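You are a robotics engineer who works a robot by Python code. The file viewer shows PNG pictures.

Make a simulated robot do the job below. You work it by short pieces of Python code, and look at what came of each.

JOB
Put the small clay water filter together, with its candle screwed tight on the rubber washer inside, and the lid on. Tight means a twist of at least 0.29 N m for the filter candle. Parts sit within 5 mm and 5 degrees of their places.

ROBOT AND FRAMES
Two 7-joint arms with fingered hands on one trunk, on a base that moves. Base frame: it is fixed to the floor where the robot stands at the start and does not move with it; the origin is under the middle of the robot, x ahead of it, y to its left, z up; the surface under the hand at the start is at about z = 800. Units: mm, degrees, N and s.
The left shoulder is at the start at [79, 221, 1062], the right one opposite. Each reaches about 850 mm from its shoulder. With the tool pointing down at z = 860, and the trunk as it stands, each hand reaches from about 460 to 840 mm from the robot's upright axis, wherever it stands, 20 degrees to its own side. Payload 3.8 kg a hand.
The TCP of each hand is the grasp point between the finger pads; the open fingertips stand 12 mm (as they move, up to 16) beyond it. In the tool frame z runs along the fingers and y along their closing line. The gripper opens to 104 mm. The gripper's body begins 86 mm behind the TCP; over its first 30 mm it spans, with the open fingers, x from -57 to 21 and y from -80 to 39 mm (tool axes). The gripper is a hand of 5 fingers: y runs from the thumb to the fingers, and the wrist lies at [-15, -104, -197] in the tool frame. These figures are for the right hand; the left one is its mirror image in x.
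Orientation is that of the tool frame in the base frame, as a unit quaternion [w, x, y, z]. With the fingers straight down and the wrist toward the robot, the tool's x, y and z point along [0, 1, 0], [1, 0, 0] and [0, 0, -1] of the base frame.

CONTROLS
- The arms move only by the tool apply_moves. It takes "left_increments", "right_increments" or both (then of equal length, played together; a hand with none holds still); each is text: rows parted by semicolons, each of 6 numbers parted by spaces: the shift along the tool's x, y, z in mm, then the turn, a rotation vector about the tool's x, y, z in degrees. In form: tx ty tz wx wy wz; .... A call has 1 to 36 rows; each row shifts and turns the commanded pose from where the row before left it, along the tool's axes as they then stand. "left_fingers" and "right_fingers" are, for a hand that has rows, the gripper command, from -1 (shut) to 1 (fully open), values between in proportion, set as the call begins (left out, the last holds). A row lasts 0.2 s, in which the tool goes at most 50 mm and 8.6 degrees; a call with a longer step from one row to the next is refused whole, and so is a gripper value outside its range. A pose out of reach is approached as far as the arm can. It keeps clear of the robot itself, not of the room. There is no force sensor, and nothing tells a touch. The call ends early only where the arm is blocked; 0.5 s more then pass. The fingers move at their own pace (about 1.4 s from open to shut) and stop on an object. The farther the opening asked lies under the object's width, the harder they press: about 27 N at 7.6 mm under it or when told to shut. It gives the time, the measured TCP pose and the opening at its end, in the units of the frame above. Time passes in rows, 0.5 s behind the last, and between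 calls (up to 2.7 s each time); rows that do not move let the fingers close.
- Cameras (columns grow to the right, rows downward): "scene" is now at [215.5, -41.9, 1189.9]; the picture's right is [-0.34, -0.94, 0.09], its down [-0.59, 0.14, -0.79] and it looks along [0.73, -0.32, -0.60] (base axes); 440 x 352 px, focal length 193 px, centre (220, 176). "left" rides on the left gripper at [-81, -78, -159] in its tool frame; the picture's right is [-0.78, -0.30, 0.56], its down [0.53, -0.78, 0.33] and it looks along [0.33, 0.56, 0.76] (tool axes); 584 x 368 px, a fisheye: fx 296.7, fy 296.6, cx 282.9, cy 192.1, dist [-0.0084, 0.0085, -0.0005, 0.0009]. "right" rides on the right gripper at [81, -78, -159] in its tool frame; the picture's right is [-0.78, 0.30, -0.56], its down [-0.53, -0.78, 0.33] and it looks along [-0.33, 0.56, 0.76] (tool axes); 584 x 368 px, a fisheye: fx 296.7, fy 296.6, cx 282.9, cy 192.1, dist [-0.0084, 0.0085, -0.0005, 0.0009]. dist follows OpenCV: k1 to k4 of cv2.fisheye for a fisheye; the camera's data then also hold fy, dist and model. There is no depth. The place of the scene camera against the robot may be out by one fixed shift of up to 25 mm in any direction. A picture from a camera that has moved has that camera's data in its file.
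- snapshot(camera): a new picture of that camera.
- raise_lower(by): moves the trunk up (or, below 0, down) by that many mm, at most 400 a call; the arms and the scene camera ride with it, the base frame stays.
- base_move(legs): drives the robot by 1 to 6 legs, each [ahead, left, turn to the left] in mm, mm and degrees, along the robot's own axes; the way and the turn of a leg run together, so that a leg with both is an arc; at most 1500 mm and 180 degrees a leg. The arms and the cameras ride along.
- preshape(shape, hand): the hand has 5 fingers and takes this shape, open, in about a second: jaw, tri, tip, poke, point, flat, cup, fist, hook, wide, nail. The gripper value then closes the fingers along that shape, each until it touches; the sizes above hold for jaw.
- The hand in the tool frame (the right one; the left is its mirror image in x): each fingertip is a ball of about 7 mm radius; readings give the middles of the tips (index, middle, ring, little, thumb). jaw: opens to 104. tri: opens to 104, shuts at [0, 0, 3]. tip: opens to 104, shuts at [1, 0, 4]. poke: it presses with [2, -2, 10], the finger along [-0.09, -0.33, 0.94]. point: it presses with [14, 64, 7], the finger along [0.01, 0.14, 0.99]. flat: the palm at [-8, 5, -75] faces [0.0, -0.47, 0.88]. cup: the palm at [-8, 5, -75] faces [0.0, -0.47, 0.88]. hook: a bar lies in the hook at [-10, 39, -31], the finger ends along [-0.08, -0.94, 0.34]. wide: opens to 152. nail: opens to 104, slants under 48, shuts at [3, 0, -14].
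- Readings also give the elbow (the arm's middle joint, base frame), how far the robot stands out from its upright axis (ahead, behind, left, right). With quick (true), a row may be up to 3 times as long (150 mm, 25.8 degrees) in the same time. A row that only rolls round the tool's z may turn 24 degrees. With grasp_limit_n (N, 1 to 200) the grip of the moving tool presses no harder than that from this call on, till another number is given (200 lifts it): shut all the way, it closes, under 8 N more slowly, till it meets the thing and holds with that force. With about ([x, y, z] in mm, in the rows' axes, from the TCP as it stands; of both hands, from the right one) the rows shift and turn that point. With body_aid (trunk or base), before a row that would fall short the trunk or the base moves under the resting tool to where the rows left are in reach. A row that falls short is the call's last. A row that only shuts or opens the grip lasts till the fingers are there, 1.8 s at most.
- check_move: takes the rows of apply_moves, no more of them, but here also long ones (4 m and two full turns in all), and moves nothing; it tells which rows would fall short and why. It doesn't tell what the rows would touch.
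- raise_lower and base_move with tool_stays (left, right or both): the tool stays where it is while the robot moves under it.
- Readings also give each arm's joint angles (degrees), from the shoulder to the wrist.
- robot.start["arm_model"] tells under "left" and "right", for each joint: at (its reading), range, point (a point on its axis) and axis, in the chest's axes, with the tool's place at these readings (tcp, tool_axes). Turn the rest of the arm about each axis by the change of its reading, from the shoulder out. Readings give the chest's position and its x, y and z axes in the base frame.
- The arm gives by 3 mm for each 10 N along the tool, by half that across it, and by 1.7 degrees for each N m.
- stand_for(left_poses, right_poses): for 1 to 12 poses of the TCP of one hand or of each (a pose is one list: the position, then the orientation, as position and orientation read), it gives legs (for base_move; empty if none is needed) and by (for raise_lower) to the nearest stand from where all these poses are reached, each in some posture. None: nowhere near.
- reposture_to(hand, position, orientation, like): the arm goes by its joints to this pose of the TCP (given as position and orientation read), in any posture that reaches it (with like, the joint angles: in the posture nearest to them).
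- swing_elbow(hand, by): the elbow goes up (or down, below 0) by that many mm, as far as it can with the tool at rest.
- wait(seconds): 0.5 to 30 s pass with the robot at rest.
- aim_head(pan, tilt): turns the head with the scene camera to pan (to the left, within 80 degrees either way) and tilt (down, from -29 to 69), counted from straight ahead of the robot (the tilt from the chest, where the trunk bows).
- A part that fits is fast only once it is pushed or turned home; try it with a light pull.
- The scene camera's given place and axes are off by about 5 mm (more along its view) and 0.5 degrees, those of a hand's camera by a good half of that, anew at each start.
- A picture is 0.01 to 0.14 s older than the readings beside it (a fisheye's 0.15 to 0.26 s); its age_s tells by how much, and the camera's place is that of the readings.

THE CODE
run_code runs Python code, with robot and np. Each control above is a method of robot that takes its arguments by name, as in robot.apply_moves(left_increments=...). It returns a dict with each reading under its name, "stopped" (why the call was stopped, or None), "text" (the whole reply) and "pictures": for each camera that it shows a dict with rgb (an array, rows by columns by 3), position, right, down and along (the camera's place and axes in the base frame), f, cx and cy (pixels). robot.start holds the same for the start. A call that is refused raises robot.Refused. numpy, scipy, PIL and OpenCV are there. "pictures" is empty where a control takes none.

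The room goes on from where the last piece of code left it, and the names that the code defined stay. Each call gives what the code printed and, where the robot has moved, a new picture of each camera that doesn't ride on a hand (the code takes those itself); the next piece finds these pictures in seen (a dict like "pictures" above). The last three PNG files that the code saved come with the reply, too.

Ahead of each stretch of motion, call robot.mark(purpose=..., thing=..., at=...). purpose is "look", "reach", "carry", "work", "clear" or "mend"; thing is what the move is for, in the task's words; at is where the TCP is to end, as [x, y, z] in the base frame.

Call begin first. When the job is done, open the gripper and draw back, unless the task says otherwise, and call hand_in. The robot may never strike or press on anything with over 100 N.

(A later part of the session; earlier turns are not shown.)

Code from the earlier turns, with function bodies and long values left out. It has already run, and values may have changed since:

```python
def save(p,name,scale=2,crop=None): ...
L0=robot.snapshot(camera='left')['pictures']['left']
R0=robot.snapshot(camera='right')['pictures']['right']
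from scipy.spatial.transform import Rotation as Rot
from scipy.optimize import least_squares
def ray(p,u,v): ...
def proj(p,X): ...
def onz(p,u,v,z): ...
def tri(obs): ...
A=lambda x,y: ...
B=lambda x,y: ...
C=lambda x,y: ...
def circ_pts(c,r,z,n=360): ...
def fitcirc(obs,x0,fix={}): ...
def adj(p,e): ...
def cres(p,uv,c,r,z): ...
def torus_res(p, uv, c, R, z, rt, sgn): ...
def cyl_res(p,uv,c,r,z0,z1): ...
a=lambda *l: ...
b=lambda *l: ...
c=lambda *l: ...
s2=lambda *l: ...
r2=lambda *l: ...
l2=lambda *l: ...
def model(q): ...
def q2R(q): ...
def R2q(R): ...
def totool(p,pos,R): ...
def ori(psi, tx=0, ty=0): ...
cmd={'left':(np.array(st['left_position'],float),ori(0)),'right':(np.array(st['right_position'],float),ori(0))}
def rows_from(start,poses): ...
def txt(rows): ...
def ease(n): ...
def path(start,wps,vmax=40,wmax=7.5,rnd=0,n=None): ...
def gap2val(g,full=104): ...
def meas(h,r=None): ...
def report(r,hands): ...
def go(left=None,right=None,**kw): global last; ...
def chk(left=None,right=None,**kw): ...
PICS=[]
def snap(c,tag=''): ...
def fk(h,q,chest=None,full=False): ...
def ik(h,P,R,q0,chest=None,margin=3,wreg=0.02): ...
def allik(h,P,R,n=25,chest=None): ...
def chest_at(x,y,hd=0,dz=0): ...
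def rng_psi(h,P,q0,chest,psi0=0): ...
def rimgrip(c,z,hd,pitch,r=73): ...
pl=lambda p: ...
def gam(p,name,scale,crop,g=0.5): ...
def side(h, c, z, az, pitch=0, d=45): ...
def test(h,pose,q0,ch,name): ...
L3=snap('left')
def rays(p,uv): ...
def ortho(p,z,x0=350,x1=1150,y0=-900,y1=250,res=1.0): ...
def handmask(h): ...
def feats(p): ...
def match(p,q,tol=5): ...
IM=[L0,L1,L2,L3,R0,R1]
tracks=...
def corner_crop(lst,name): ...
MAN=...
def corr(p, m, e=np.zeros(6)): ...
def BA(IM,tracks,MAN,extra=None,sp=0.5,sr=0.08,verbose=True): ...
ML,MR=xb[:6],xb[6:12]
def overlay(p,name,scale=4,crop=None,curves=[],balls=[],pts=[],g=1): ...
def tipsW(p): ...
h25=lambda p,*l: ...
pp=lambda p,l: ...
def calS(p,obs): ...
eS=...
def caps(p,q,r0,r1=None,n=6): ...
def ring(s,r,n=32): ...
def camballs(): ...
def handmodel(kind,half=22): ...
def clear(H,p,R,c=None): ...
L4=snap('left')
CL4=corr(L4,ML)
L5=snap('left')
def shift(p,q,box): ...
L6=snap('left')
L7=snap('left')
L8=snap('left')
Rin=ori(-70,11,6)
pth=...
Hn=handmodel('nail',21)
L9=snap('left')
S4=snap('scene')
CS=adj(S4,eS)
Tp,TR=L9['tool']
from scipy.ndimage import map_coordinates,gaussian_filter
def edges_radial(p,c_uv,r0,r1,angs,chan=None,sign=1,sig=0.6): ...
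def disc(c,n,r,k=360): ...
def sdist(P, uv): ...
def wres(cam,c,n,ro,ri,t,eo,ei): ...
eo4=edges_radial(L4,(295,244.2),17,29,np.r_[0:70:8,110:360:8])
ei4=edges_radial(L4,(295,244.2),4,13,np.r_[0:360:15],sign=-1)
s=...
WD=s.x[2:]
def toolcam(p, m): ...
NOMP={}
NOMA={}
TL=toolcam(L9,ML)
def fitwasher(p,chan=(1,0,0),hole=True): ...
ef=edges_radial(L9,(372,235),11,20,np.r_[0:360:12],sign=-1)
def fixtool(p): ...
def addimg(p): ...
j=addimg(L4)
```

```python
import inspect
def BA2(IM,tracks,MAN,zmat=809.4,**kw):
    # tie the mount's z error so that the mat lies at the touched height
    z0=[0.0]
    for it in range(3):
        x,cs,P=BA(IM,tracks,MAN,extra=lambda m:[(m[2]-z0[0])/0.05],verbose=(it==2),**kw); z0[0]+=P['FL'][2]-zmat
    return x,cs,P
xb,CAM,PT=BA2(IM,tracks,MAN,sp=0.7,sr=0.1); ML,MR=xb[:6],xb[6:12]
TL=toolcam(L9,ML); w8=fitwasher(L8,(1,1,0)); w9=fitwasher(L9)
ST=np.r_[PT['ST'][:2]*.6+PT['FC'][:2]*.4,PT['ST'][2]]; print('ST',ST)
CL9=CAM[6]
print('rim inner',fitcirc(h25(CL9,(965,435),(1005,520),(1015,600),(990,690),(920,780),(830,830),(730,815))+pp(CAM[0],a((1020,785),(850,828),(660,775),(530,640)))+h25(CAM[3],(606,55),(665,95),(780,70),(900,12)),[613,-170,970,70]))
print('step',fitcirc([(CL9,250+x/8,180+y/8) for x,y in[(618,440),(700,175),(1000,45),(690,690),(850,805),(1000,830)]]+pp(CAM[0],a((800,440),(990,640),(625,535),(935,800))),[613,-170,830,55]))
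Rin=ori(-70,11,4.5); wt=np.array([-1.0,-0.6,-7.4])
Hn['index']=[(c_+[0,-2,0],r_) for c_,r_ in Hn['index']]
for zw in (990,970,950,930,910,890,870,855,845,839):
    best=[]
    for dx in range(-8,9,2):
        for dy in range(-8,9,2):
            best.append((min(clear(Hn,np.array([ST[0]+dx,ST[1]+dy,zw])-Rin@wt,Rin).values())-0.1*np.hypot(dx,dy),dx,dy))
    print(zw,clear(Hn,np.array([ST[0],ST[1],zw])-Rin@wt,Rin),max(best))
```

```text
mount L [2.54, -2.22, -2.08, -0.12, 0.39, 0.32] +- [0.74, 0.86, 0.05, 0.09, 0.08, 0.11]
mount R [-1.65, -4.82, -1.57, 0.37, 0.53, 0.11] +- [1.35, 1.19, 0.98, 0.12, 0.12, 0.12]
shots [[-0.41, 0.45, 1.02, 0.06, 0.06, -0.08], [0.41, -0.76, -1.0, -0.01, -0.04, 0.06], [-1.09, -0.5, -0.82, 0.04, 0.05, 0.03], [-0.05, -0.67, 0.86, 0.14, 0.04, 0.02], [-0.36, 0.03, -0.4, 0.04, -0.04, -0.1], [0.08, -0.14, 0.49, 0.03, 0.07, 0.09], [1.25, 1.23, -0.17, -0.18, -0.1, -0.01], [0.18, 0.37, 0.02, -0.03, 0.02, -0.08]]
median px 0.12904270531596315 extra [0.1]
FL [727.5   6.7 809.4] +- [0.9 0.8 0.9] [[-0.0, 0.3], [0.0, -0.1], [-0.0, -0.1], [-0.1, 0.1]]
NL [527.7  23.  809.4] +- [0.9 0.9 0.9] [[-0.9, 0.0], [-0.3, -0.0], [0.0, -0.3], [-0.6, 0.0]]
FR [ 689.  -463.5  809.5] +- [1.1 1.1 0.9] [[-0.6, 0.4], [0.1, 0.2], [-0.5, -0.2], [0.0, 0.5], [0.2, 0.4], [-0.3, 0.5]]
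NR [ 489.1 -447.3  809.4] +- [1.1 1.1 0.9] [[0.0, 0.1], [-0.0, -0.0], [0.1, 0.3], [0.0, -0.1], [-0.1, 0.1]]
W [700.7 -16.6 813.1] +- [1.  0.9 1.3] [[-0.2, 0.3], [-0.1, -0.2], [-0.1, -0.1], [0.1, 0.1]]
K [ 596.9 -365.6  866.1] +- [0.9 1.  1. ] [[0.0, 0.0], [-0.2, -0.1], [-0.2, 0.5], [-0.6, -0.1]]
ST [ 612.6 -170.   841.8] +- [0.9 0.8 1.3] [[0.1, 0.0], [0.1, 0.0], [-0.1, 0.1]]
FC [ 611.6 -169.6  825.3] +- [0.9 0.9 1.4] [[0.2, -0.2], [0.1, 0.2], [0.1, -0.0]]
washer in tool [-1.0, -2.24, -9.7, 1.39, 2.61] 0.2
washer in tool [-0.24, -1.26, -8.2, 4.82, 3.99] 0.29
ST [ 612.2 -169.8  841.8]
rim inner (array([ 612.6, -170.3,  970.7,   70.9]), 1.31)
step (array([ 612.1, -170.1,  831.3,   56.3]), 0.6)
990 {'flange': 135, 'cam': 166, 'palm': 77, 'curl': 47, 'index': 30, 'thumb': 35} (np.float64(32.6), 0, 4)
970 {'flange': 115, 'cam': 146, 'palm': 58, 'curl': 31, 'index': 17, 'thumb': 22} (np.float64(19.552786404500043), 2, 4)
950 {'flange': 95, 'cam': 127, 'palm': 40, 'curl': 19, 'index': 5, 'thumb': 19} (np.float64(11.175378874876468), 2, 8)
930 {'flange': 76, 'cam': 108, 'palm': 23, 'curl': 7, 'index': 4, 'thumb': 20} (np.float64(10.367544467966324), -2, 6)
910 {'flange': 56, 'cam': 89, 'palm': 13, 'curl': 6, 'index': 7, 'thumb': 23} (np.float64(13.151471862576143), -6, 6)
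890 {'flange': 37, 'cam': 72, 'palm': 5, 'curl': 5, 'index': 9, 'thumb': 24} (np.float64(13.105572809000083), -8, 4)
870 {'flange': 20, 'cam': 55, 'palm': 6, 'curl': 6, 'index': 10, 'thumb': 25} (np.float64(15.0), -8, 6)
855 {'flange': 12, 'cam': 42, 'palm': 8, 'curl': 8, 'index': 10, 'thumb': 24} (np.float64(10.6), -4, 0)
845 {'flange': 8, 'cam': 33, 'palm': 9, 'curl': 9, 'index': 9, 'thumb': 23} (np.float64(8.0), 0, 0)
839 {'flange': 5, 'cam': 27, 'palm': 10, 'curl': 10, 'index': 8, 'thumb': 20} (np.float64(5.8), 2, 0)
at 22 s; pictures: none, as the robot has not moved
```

```python
wt=np.array([-0.6,-1.8,-9.0]); Rin=ori(-70,11,4.5)
wp=lambda dx,dy,z:(np.array([ST[0]+dx,ST[1]+dy,z])-Rin@wt,Rin)
pth=path(cmd['left'],[wp(-2,6,950),wp(-5,5,880),wp(0,0,853)],vmax=18,rnd=0.8)
print([min(clear(Hn,p,R).values()) for p,R in pth])
r=go(left=pth)
L10=snap('left'); S5=snap('scene'); gam(L10,'a.png',2.5,None,0.7); gam(L10,'b.png',12,(255,200,345,285),0.6); gam(S5,'c.png',8,(100,90,260,260),0.7)
```

```text
[34, 28, 17, 10, 9, 11, 10, 10, 10, 9, 8]
t 25.0 stopped None chest [96.7, -243.6, 1072.1] base [53.5, -237.7, -8.5]
left [ 614.6 -169.4  844.6] err [1.1 0.  0.7] rot err(base) [0.2, 0.05, -0.2] gap 26.0 
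  tips [[-2.1, 20.4, -13.7], [9.3, -1.7, -57.5], [25.7, -5.3, -63.2], [36.2, -6.0, -69.5], [-1.3, -22.1, -14.8]] 
  q [84.8, 51.1, -67.0, 103.4, 81.7, -74.1, -14.1] elbow [392.5, 149.3, 1004.2]
at 25 s; pictures: scene, a.png, b.png, c.png
```

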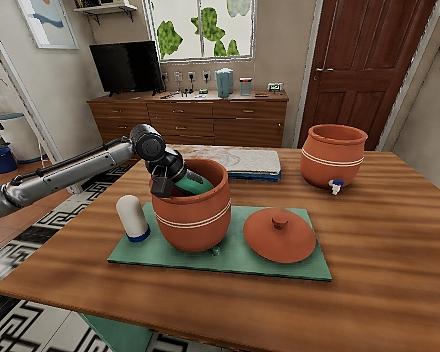

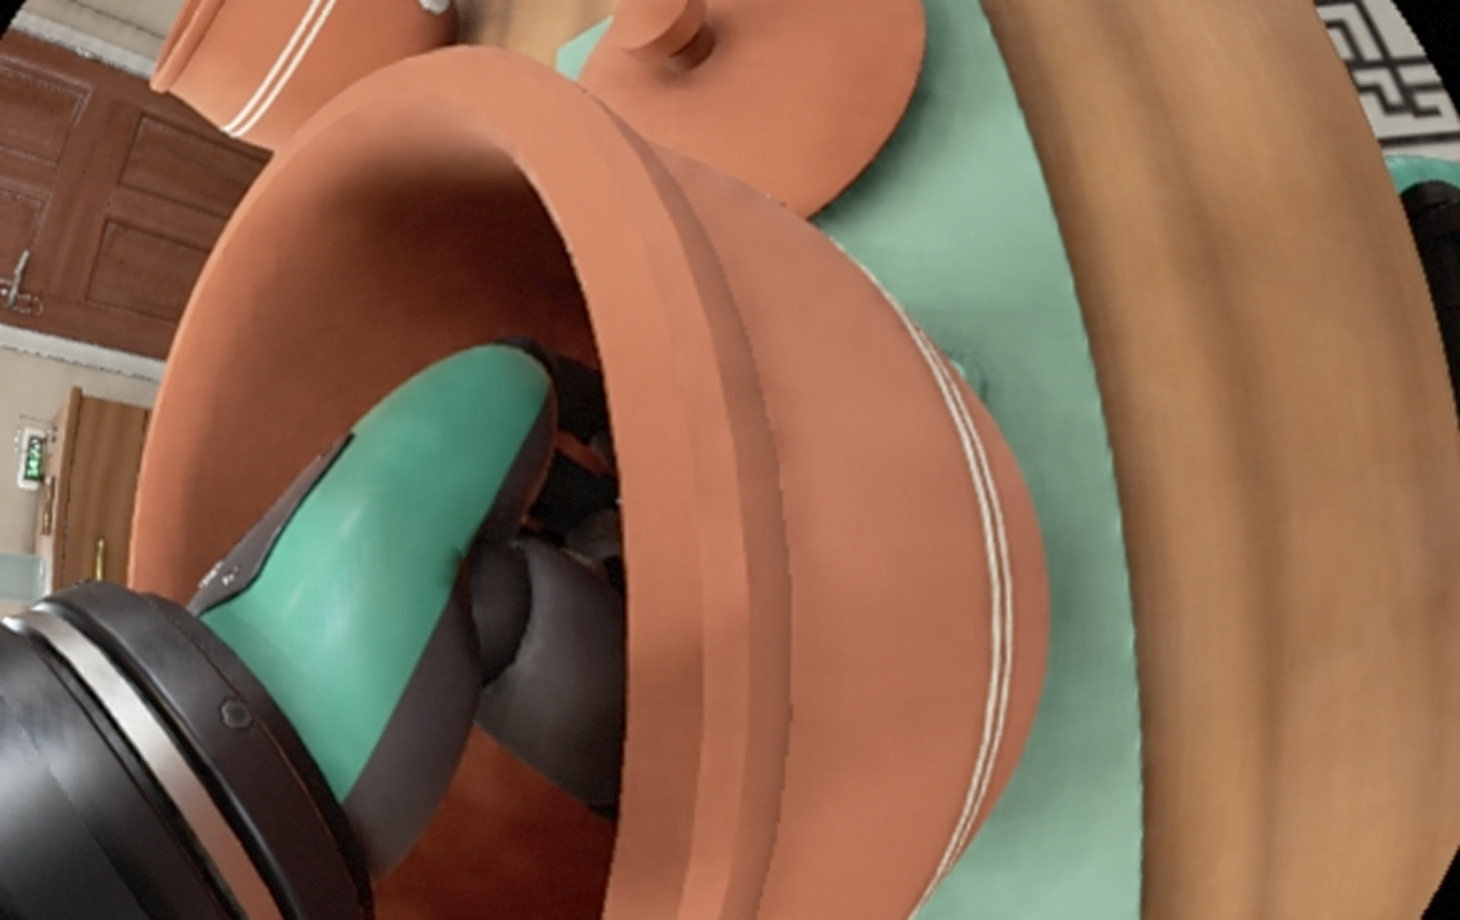

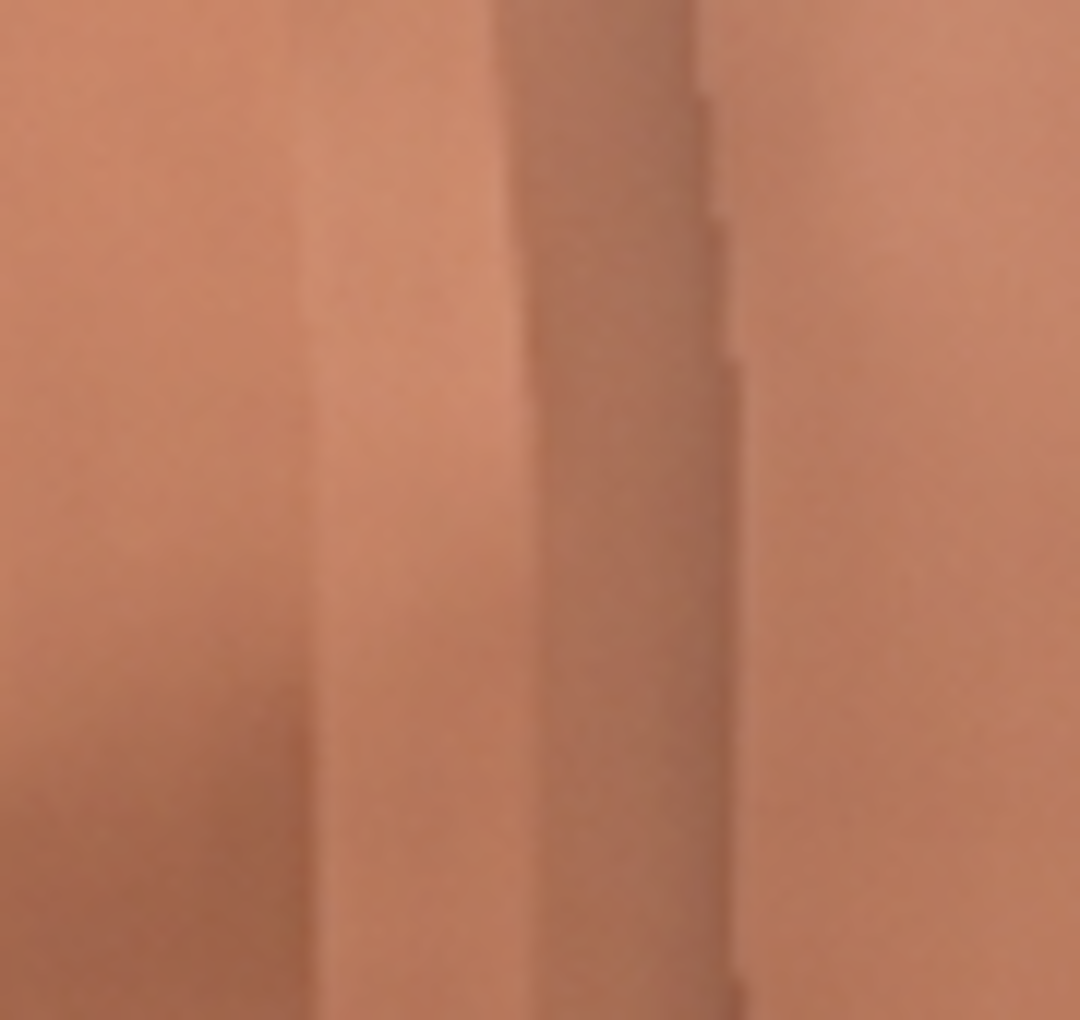

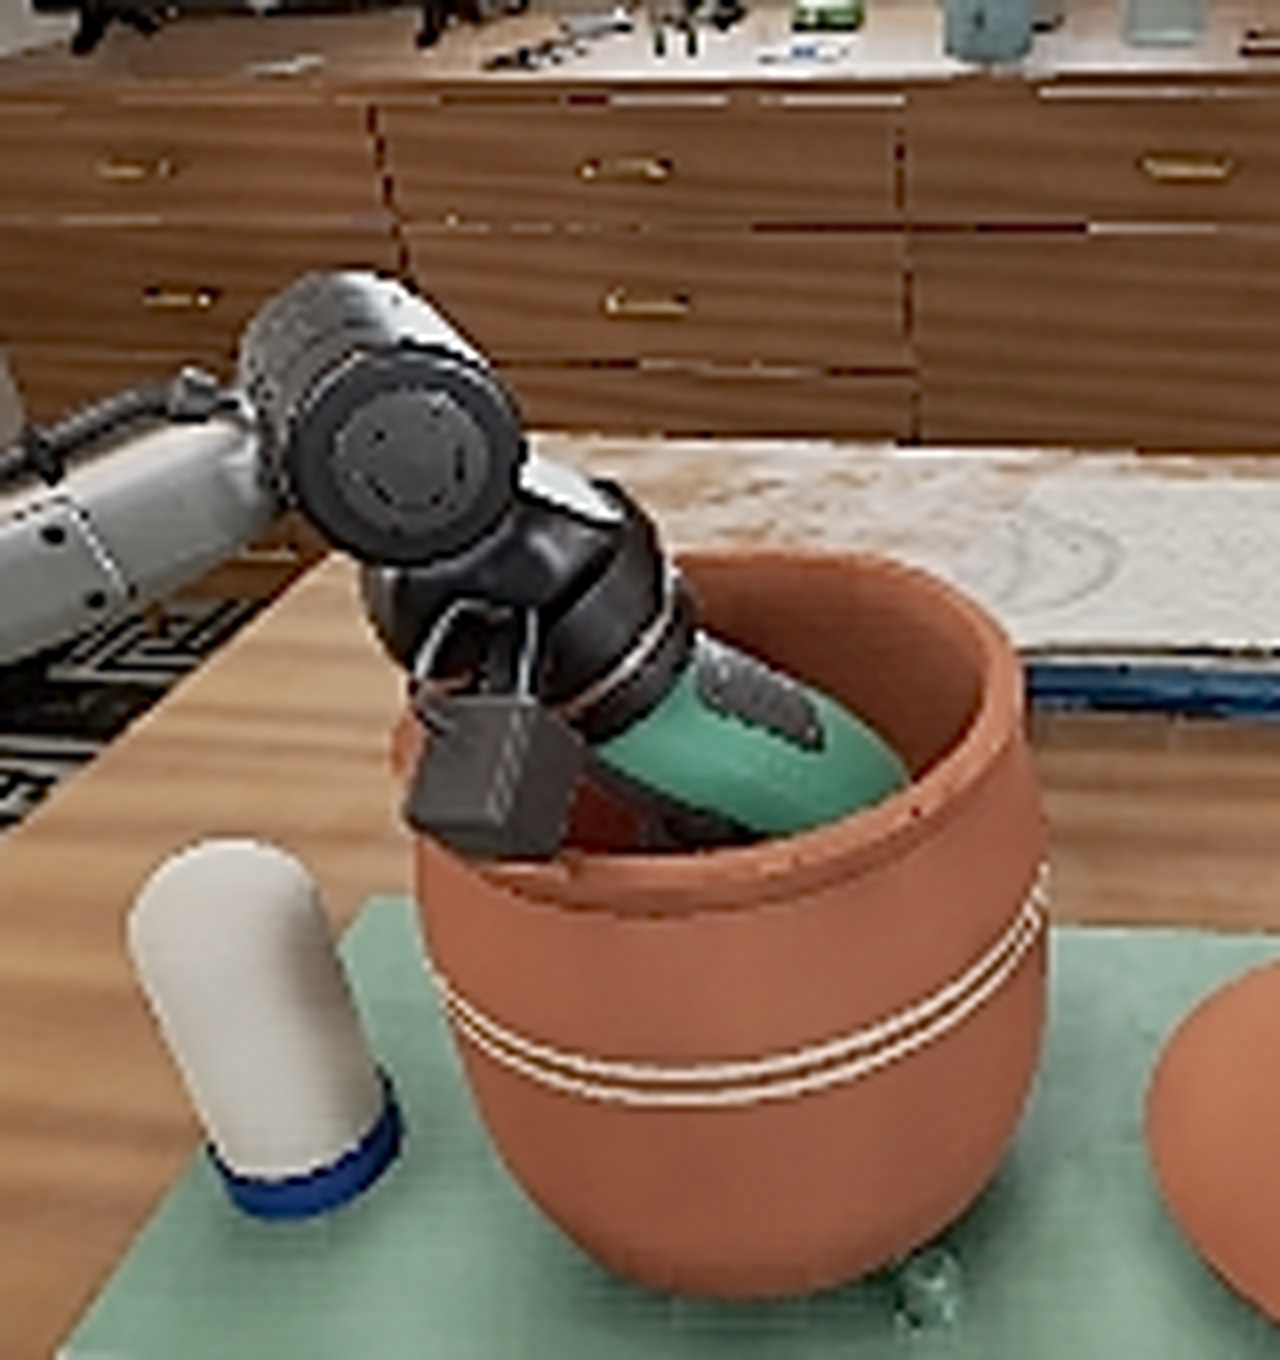

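```python
def edges_along(p,X,w=4,chan=(1,1,1),sign=0,sig=0.7,minG=2.0):
    g=gaussian_filter(p['rgb'].astype(float)@np.array(chan,float)/np.abs(chan).sum(),sig); P=proj(p,X); out=[]; rr=np.arange(-w,w,0.1)
    for i in range(1,len(P)-1):
        t=P[i+1]-P[i-1]; n=np.array([t[1],-t[0]])/np.linalg.norm(t); Q=P[i]+np.outer(rr,n)
        if Q.min()<2 or Q[:,0].max()>g.shape[1]-2 or Q[:,1].max()>g.shape[0]-2: continue
        d=np.gradient(map_coordinates(g,[Q[:,1]-.5,Q[:,0]-.5],order=3))*10; d=np.abs(d) if sign==0 else d*sign; k=d.argmax()
        if 1<k<len(rr)-2 and d[k]>minG: out.append(Q[k])
    return np.array(out)
def arc(c,r,z,a0,a1,n=40):
    t=np.radians(np.linspace(a0,a1,n)); return np.c_[c[0]+r*np.cos(t),c[1]+r*np.sin(t),np.full(n,z)]
CL10=corr(L10,ML); print(fixtool(L10)[0],L10['tool'][0],cmd['left'][0],CL10['position'])
overlay(CL10,'a.png',3,(0,0,440,368),curves=[circ_pts(ST,70.9,970.7,240),circ_pts(ST,78,970.7,240),circ_pts(ST,81,966,240)],g=0.8)
overlay(CL9,'b.png',5,(240,110,460,360),curves=[circ_pts(ST,70.9,970.7,120),circ_pts(ST,78,970.7,120),circ_pts(ST,81,966,120)],g=0.8)
```

```text
[ 614.  -170.   844.4] [ 614.6 -169.4  844.6] [ 613.5 -169.4  843.9] [ 510.1 -155.5 1012.4]
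at 25 s; pictures: a.png, b.png
```

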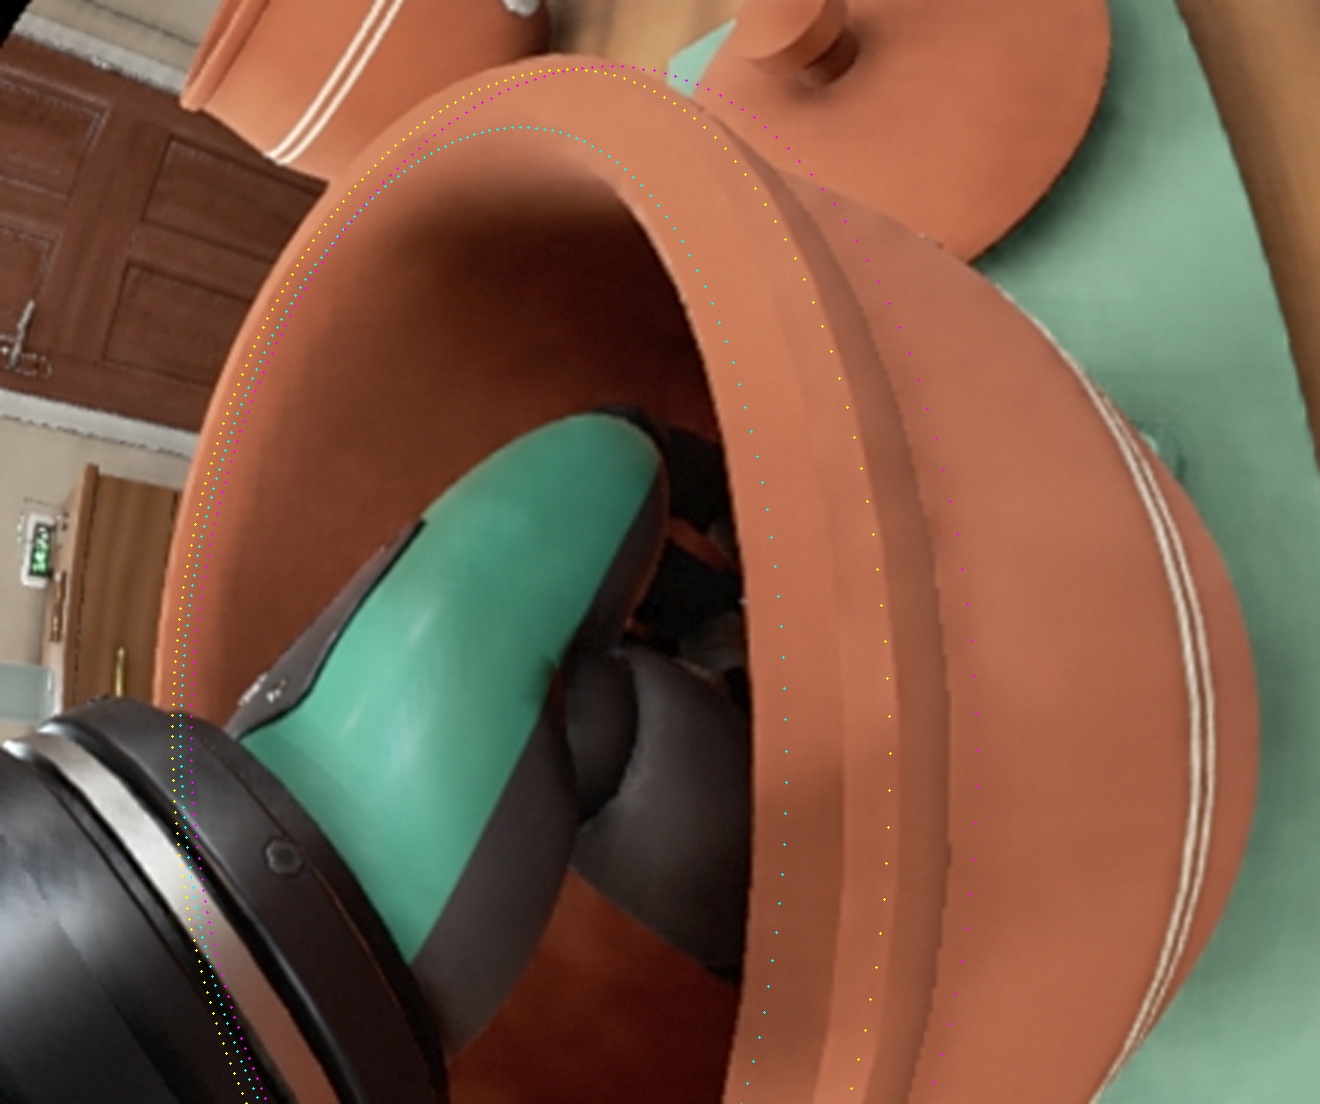

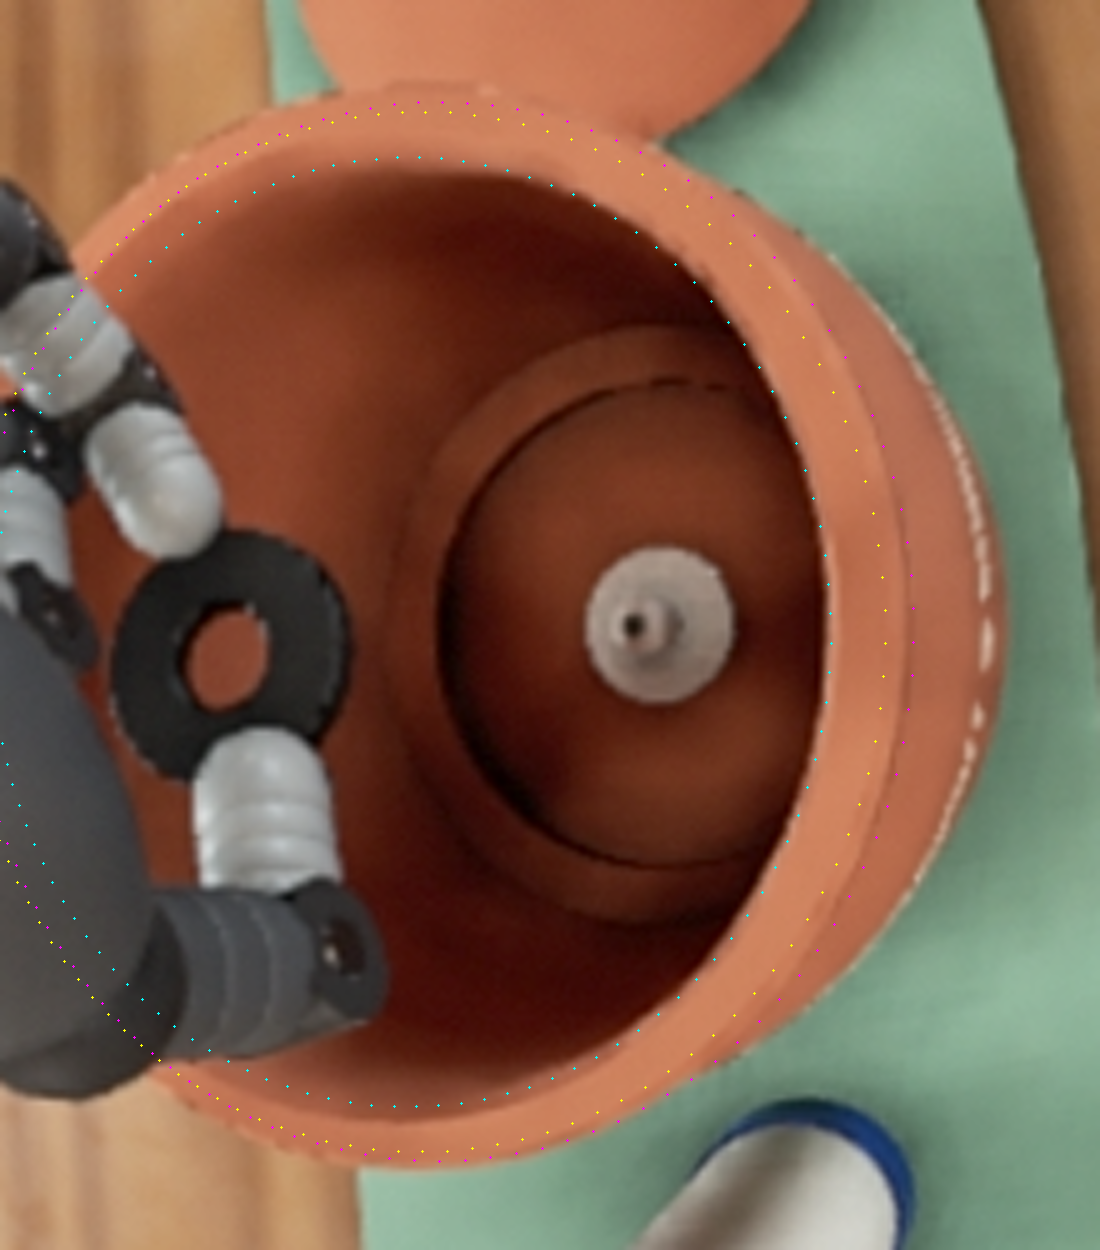

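```python
CL3=CAM[3]; CL2=CAM[2]
zt,ri,ro=975,72,78
cc=ST[:2].copy(); e10=np.zeros(6); e9=np.zeros(6); e3=np.zeros(6)
for w in (7,3,2):
    c10=adj(CL10,e10);c9=adj(CL9,e9);c3=adj(CL3,e3)
    E=dict(i10=edges_along(c10,arc(cc,ri,zt,150,228),w*1.3),o10=edges_along(c10,arc(cc,ro,zt,-75,5,30),w,(1,-1,-1),minG=1),
       i9=edges_along(c9,arc(cc,ri,zt,100,235),w),i3=edges_along(c3,arc(cc,ri,zt,35,100),w))
    if w<7: E['o10b']=edges_along(c10,arc(cc,ro,zt,162,195,20),w*2,minG=0.8)
    def f(q):
        cc=q[:2]; zt,ri,ro=q[2:5]; c10=adj(CL10,q[5:11]); c9=adj(CL9,q[11:17]); c3=adj(CL3,q[17:23]); r=[]
        for k,cm,rad in [('i10',c10,ri),('o10',c10,ro),('i9',c9,ri),('i3',c3,ri),('o10b',c10,ro)]:
            if k in E: r+=list(np.array(cres(cm,E[k],cc,rad,zt))/0.6)
        r+=list((proj(c9,[cc[0],cc[1],q[23]])[0]-[366.8,235.1])/0.15); r+=[(q[23]-841.8)/1.3]
        r+=list((proj(c10,PT['FR'])[0]-[222.4,20.6])/1.0)
        return np.r_[r,q[5:11]/[.7,.7,.7,.12,.12,.12],q[11:17]/[.4,.4,.4,.06,.06,.06],q[17:23]/[.4,.4,.4,.06,.06,.06]]
    s=least_squares(f,np.r_[cc,zt,ri,ro,e10,e9,e3,841.8],loss='soft_l1',diff_step=None); q=s.x
    cc=q[:2]; zt,ri,ro=q[2:5]; e10,e9,e3=q[5:11],q[11:17],q[17:23]
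    print(q.round(2).tolist(),np.median(np.abs(s.fun)).round(2),{k:len(v) for k,v in E.items()})
c10=adj(CL10,e10)
def tool_from_cam(cam,m):
    t=toolcam(cam,m); M=np.array([cam[k] for k in('right','down','along')]); N=np.array([t[k] for k in('right','down','along')]); U,_,V=np.linalg.svd(M.T@N); R=U@V
    return cam['position']-R@t['position'],R
p_,R_=tool_from_cam(c10,ML); print('tool',p_,np.degrees(Rot.from_matrix(R_@Rin.T).as_rotvec()).round(2).tolist())
for wt_ in ([-0.3,-1.4,-8.3],[-1,-2.2,-9.7],[0.3,-0.7,-7]): print('washer - stud',p_+R_@np.array(wt_)-np.r_[cc,q[23]])
overlay(c10,'a.png',3,(0,0,440,368),curves=[circ_pts(cc,ri,zt,240),circ_pts(cc,ro,zt,240)],g=0.8)
```

```text
[613.11, -170.53, 971.84, 71.44, 78.76, 0.71, -1.75, -2.33, 0.03, 0.08, -0.09, 0.15, 0.4, 0.43, -0.04, -0.02, 0.01, -1.09, -0.15, 0.04, -0.01, -0.0, -0.03, 840.95] 0.41 {'i10': 32, 'o10': 26, 'i9': 38, 'i3': 34}
[613.32, -170.49, 971.85, 71.42, 78.03, 0.47, -1.78, -1.18, 0.13, 0.46, -0.04, 0.31, 0.47, 0.61, -0.04, -0.03, 0.02, -0.96, -0.18, 0.03, -0.01, 0.0, -0.03, 841.1] 0.5 {'i10': 31, 'o10': 25, 'i9': 37, 'i3': 38, 'o10b': 3}
[613.36, -170.58, 971.68, 71.35, 77.61, 0.42, -1.61, -0.65, 0.06, 0.79, -0.03, 0.39, 0.41, 0.63, -0.04, -0.03, 0.01, -1.02, -0.15, -0.01, -0.01, 0.01, -0.03, 841.26] 0.43 {'i10': 29, 'o10': 20, 'i9': 38, 'i3': 38, 'o10b': 18}
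tool [ 612.1 -171.5  842.3] [0.21, 0.73, -0.11]
washer - stud [-2.  -1.5  9.4]
washer - stud [-2.9 -1.3 10.9]
washer - stud [-1.2 -1.7  8.1]
at 25 s; pictures: a.png
```

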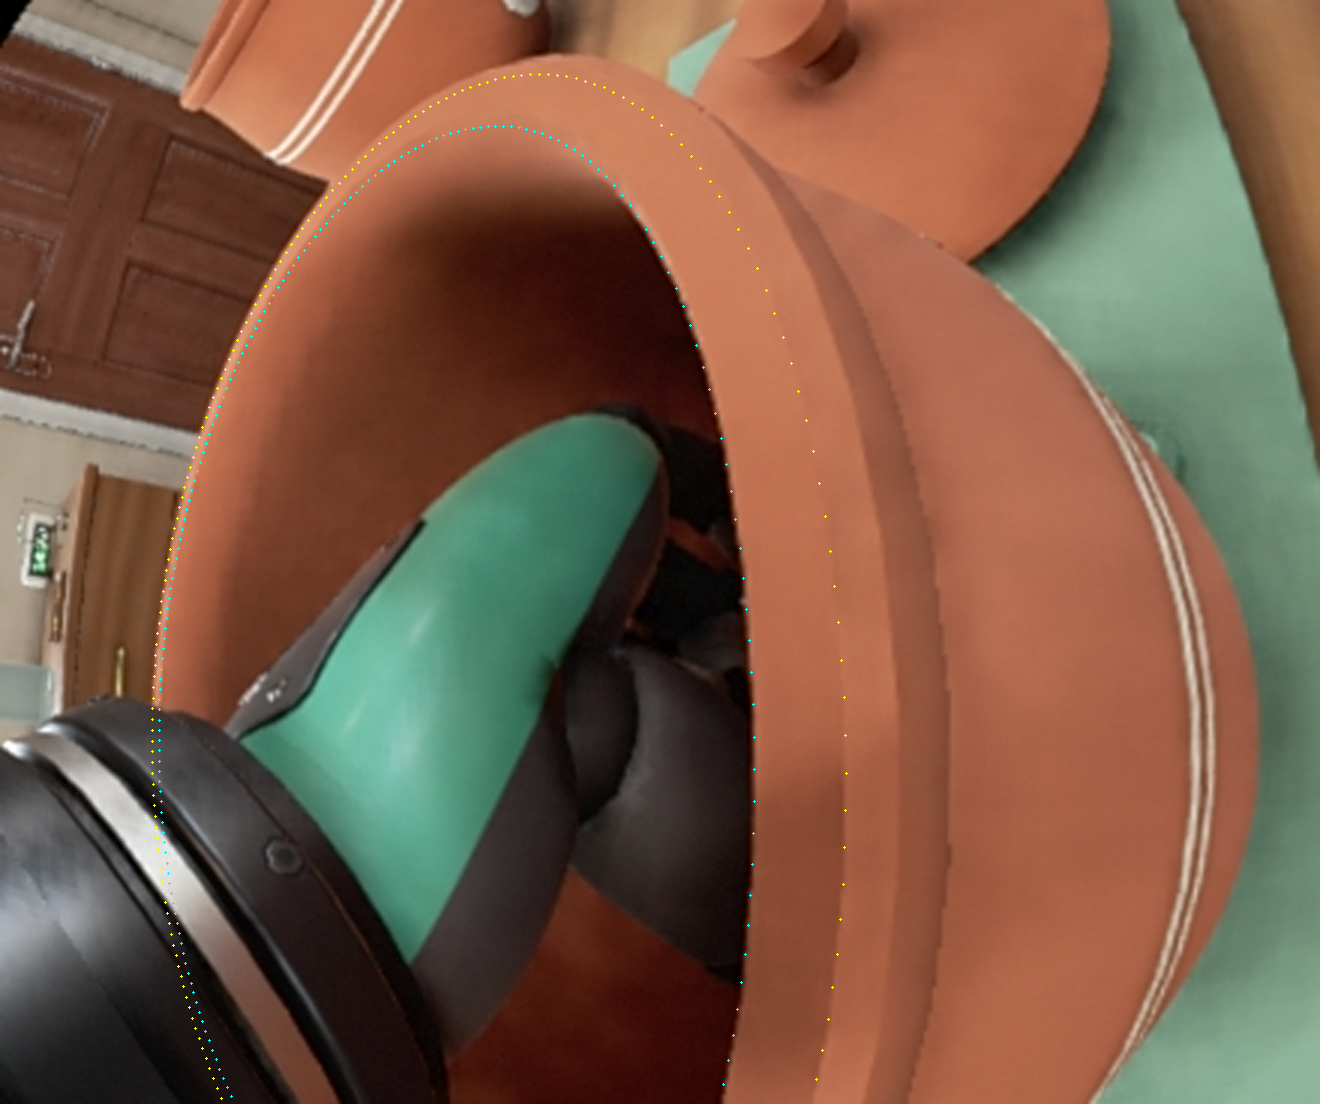

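```python
j10=addimg(L10); MAN['FR'].append((j10,(222.4,20.6)))
xb,CAM,PT=BA2(IM,tracks,MAN,sp=0.7,sr=0.1); ML,MR=xb[:6],xb[6:12]
CL10=CAM[j10]; CL9=CAM[6]; CL3=CAM[3]; CL2=CAM[2]
p_,R_=tool_from_cam(CL10,ML); print('tool',p_,np.degrees(Rot.from_matrix(R_@Rin.T).as_rotvec()).round(2).tolist())
def boost(p,name,scale,crop):
    g=gaussian_filter(p['rgb'].astype(float).mean(2),0.8); gy,gx=np.gradient(np.log(g+5)); m=np.uint8(np.clip(np.hypot(gx,gy)*9000,0,255)); save(dict(rgb=np.dstack([m]*3)),name,scale,crop)
boost(L10,'a.png',3,(0,0,440,368)); boost(L9,'b.png',5,(240,110,460,360)); boost(L3,'c.png',5,(210,0,490,130))
```

```text
matches 135
mount L [2.38, -2.29, -1.82, -0.22, 0.42, 0.24] +- [0.72, 0.82, 0.05, 0.08, 0.08, 0.1]
mount R [-1.95, -4.27, -0.83, 0.25, 0.53, 0.02] +- [1.32, 1.14, 0.96, 0.11, 0.12, 0.12]
shots [[-0.63, 0.41, 0.91, 0.02, 0.03, -0.09], [0.68, -0.7, -0.96, -0.02, -0.07, 0.11], [-0.57, -0.29, -1.05, 0.03, 0.07, 0.04], [0.09, -0.79, 0.91, 0.16, -0.06, 0.03], [-0.51, -0.05, -0.47, 0.03, -0.04, -0.11], [0.26, -0.1, 0.52, 0.04, 0.06, 0.11], [1.96, 1.55, -0.3, -0.18, -0.11, -0.01], [0.76, 0.34, 0.37, -0.04, 0.06, -0.06], [-2.04, -0.37, 0.07, 0.07, 0.04, -0.06]]
median px 0.11445097910356786 extra [0.]
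FL [728.2   6.5 809.4] +- [0.8 0.8 0.8] [[0.1, 0.3], [-0.0, -0.1], [0.1, -0.1], [-0.2, 0.1]]
NL [528.5  22.5 809.4] +- [0.9 0.9 0.8] [[-0.8, -0.0], [-0.3, -0.0], [0.1, -0.2], [-0.6, 0.0]]
FR [ 690.5 -463.3  809.5] +- [1.  1.  0.8] [[-0.7, 0.4], [0.2, 0.3], [-0.5, -0.0], [-0.1, 0.5], [0.2, 0.5], [-0.1, 0.6], [-0.3, -0.2]]
NR [ 490.6 -447.5  809.4] +- [1.  1.1 0.8] [[0.1, 0.1], [0.1, 0.1], [0.1, 0.3], [0.0, -0.2], [-0.1, 0.1]]
W [701.5 -16.8 813.1] +- [0.9 0.8 1.3] [[-0.2, 0.3], [-0.2, -0.2], [-0.1, -0.1], [0.1, 0.1]]
K [ 598.  -365.5  866.2] +- [0.9 0.9 0.9] [[-0.0, 0.0], [-0.2, -0.1], [-0.2, 0.4], [-0.5, -0.2]]
ST [ 613.4 -170.   842.1] +- [0.8 0.8 1.3] [[0.0, 0.0], [0.0, -0.0], [-0.0, 0.0]]
FC [ 612.5 -169.6  825.7] +- [0.8 0.8 1.4] [[0.2, -0.1], [0.1, 0.2], [0.0, -0.1]]
tool [ 611.8 -170.3  844.4] [0.21, -0.02, -0.13]
at 25 s; pictures: a.png, b.png, c.png
```

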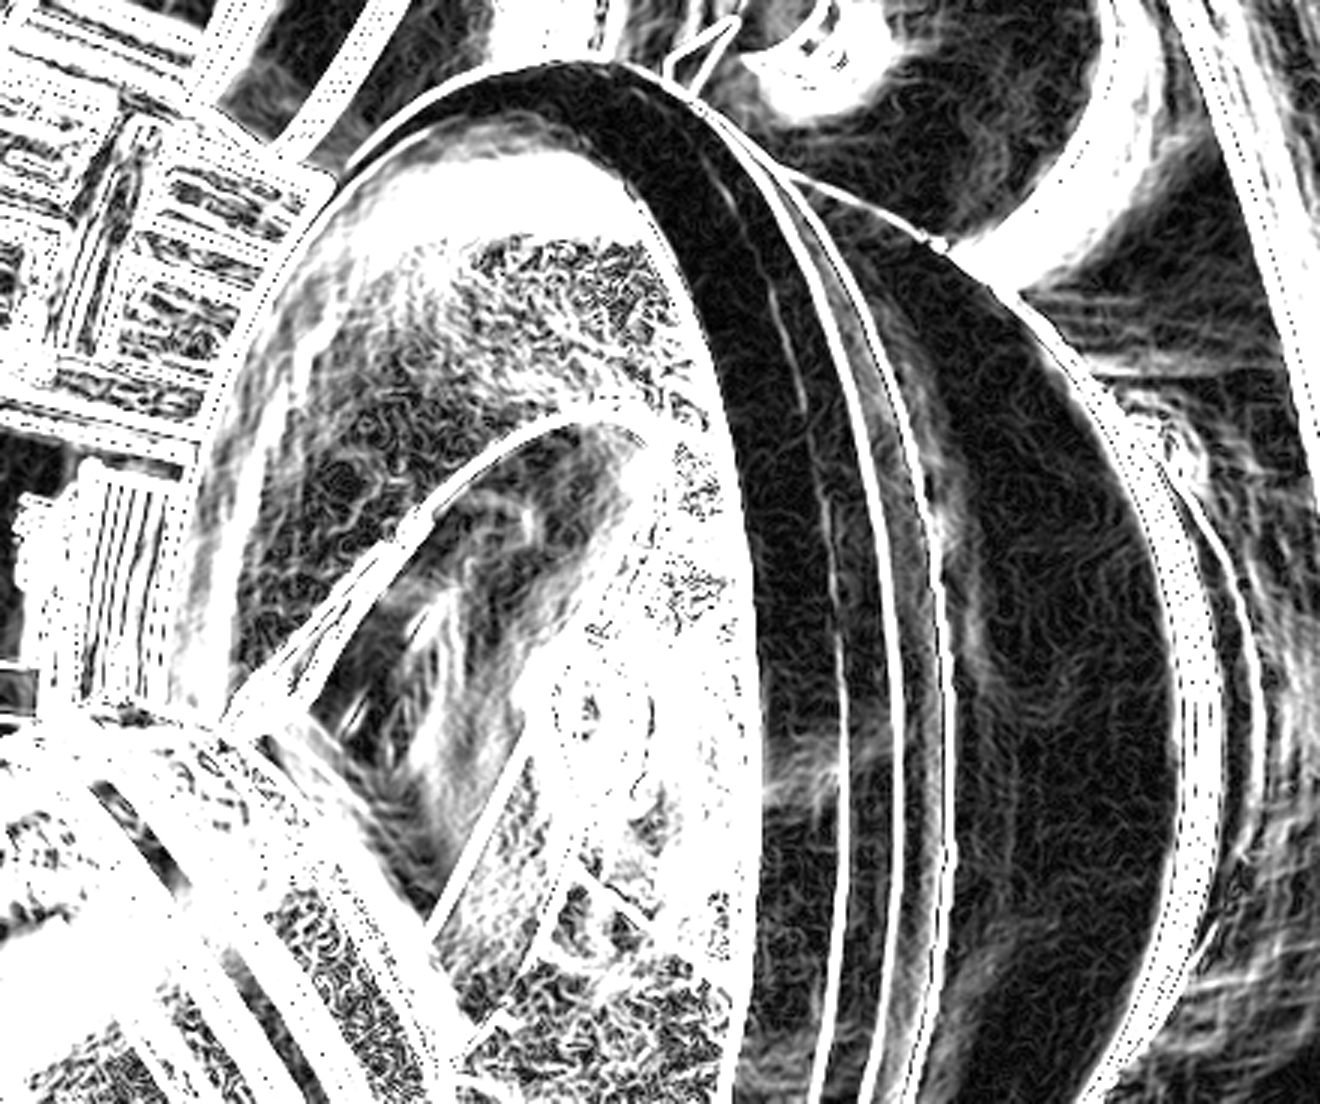

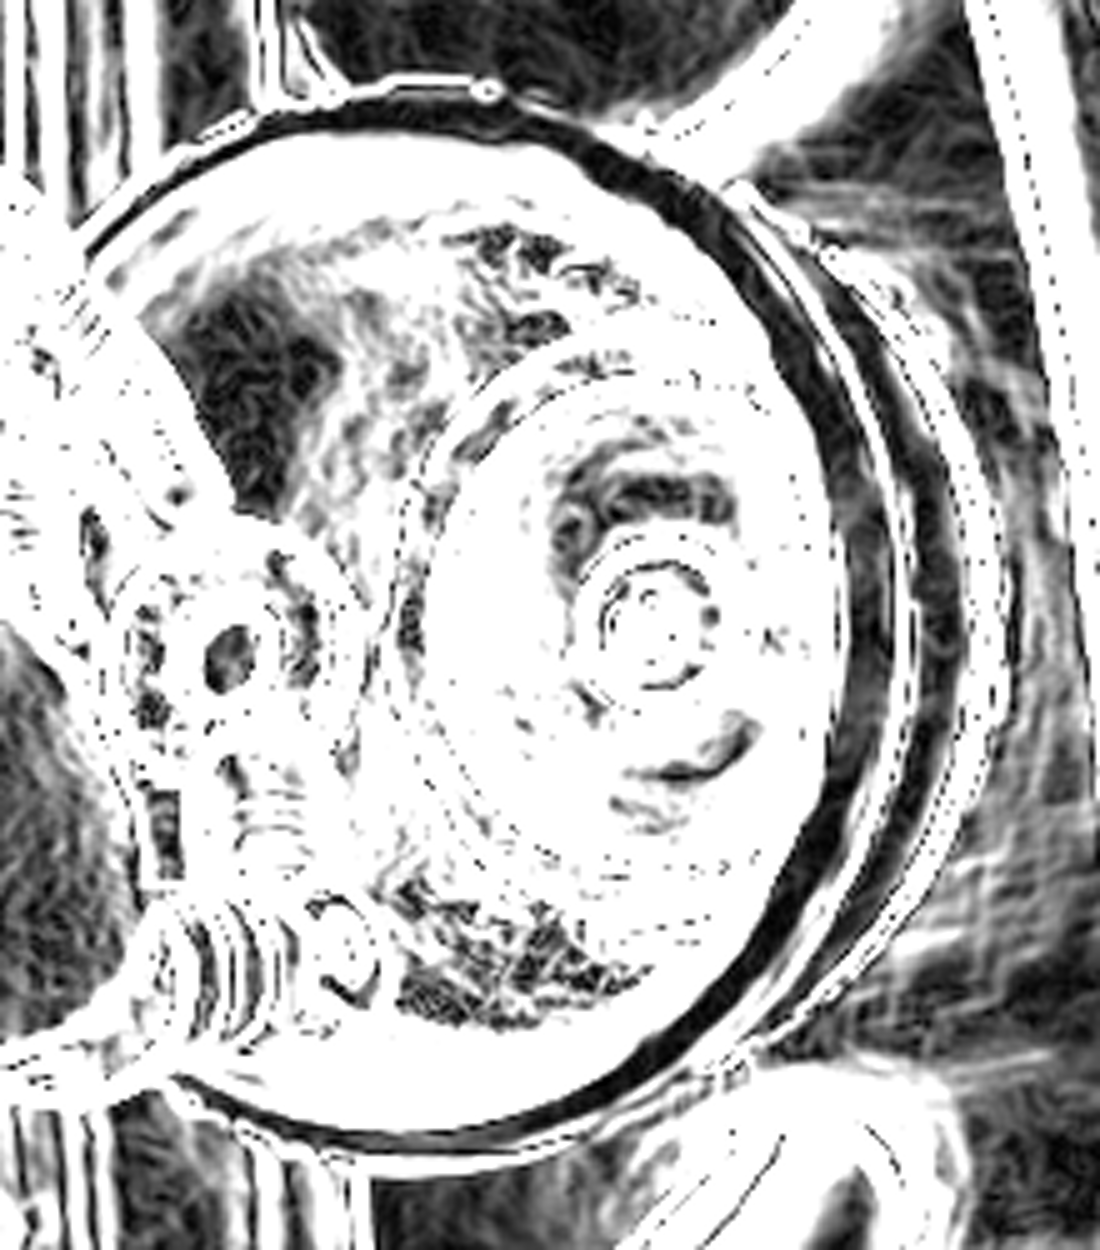

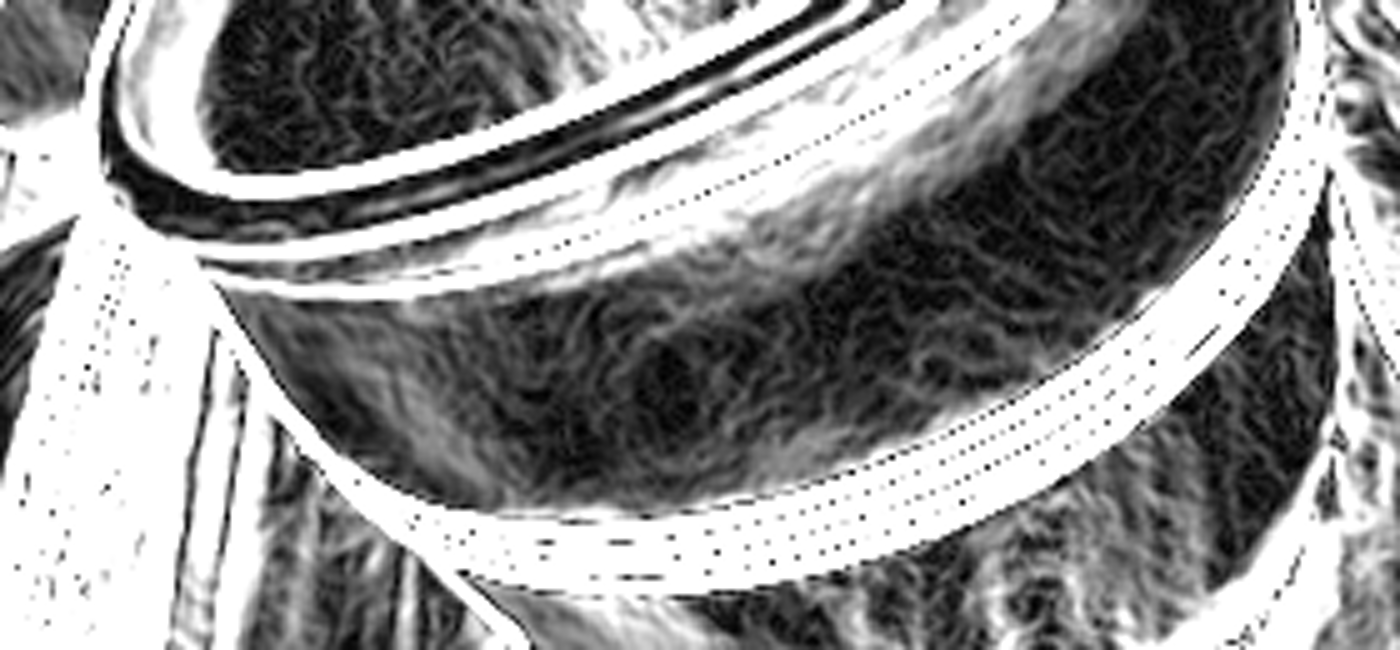

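```python
def refine(p,uv,w=2.0,chan=(1,1,1),sig=0.7):
    g=gaussian_filter(p['rgb'].astype(float)@np.array(chan,float),sig); uv=np.array(uv,float); out=[]; rr=np.arange(-w,w,.05)
    for i,q in enumerate(uv):
        t=uv[min(i+1,len(uv)-1)]-uv[max(i-1,0)]; t/=np.linalg.norm(t); n=np.array([t[1],-t[0]]); prof_=0
        for k in(-1.5,0,1.5):
            Q=q+k*t+np.outer(rr,n); prof_=prof_+map_coordinates(g,[Q[:,1]-.5,Q[:,0]-.5],order=3,mode='nearest')
        out.append(q+n*rr[np.abs(np.gradient(prof_)).argmax()])
    return np.array(out)
t3=lambda *l:np.array(l)/3.
e1_10=np.vstack([refine(L10,t3((640,93),(700,150),(735,210),(772,290),(800,390),(825,520),(840,660),(846,760),(843,880),(832,1000),(818,1090))),
                 refine(L10,t3((330,186),(280,253),(230,355),(195,455),(165,600),(156,690)),3,(1,0,0))])
e0_10=refine(L10,t3((645,225),(685,300),(718,400),(738,520),(750,660),(753,760),(749,880),(738,1000),(726,1090)),3)
e2_10=refine(L10,t3((770,185),(812,270),(850,380),(878,520),(894,660),(898,760),(893,880),(880,1000),(866,1090)),2.5)
e2_10b=refine(L10,t3((590,58),(540,58),(490,72),(440,95)),3,(1,-1,0))
def cres2(p,uv,c,r,z): return sdist(proj(p,circ_pts(c,r,z,1440)),uv)
B10=corr(L10,ML); B9=corr(L9,ML); B3=corr(L3,ML)
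def f(q):
    cm=adj(B10,np.r_[0,0,0,q[7:10]])
    return np.r_[cres2(cm,e1_10,q[:2],78,q[2]),cres2(cm,e0_10,q[:2],q[3],q[4]),cres2(cm,np.vstack([e2_10,e2_10b]),q[:2],q[5],q[6]),q[7:10]/.12*.5]
s=least_squares(f,[613,-170,974,72,973,82,971,0,0,0],loss='soft_l1'); print(s.x.round(2).tolist(),s.fun.round(1)); print('cam',B10['position'],'rel',np.r_[s.x[:3]]-B10['position'])
q=s.x
overlay(B9,'a.png',5,(240,110,460,360),curves=[circ_pts(q[:2],q[3],q[4],120),circ_pts(q[:2],78,q[2],120),circ_pts(q[:2],q[5],q[6],120)],pts=[np.r_[q[:2],842]],g=0.8)
overlay(B3,'b.png',5,(210,0,490,130),curves=[circ_pts(q[:2],q[3],q[4],120),circ_pts(q[:2],78,q[2],120),circ_pts(q[:2],q[5],q[6],120)],g=0.8)
overlay(adj(B10,np.r_[0,0,0,q[7:10]]),'c.png',3,(0,0,440,368),curves=[circ_pts(q[:2],q[3],q[4],240),circ_pts(q[:2],78,q[2],240),circ_pts(q[:2],q[5],q[6],240)],g=0.8)
```

```text
[612.28, -168.58, 974.88, 70.54, 972.92, 79.78, 972.52, -0.06, 0.02, 0.0] [-0.4  0.2 -0.3  0.3  0.3  0.3 -0.2 -0.3  0.3 -0.1 -0.4  0.3 -0.2 -0.
 -0.   0.1  0.3 -0.5  0.2  0.4 -0.1 -0.6 -0.4  0.   0.4  0.7  0.3  0.2
  0.2 -0.2 -0.5 -0.   0.3  0.1 -0.3  0.2  0.1  0.2 -1.1 -0.3  0.1  0. ]
cam [ 510.  -155.5 1012.1] rel [102.3 -13.1 -37.2]
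at 25 s; pictures: a.png, b.png, c.png
```

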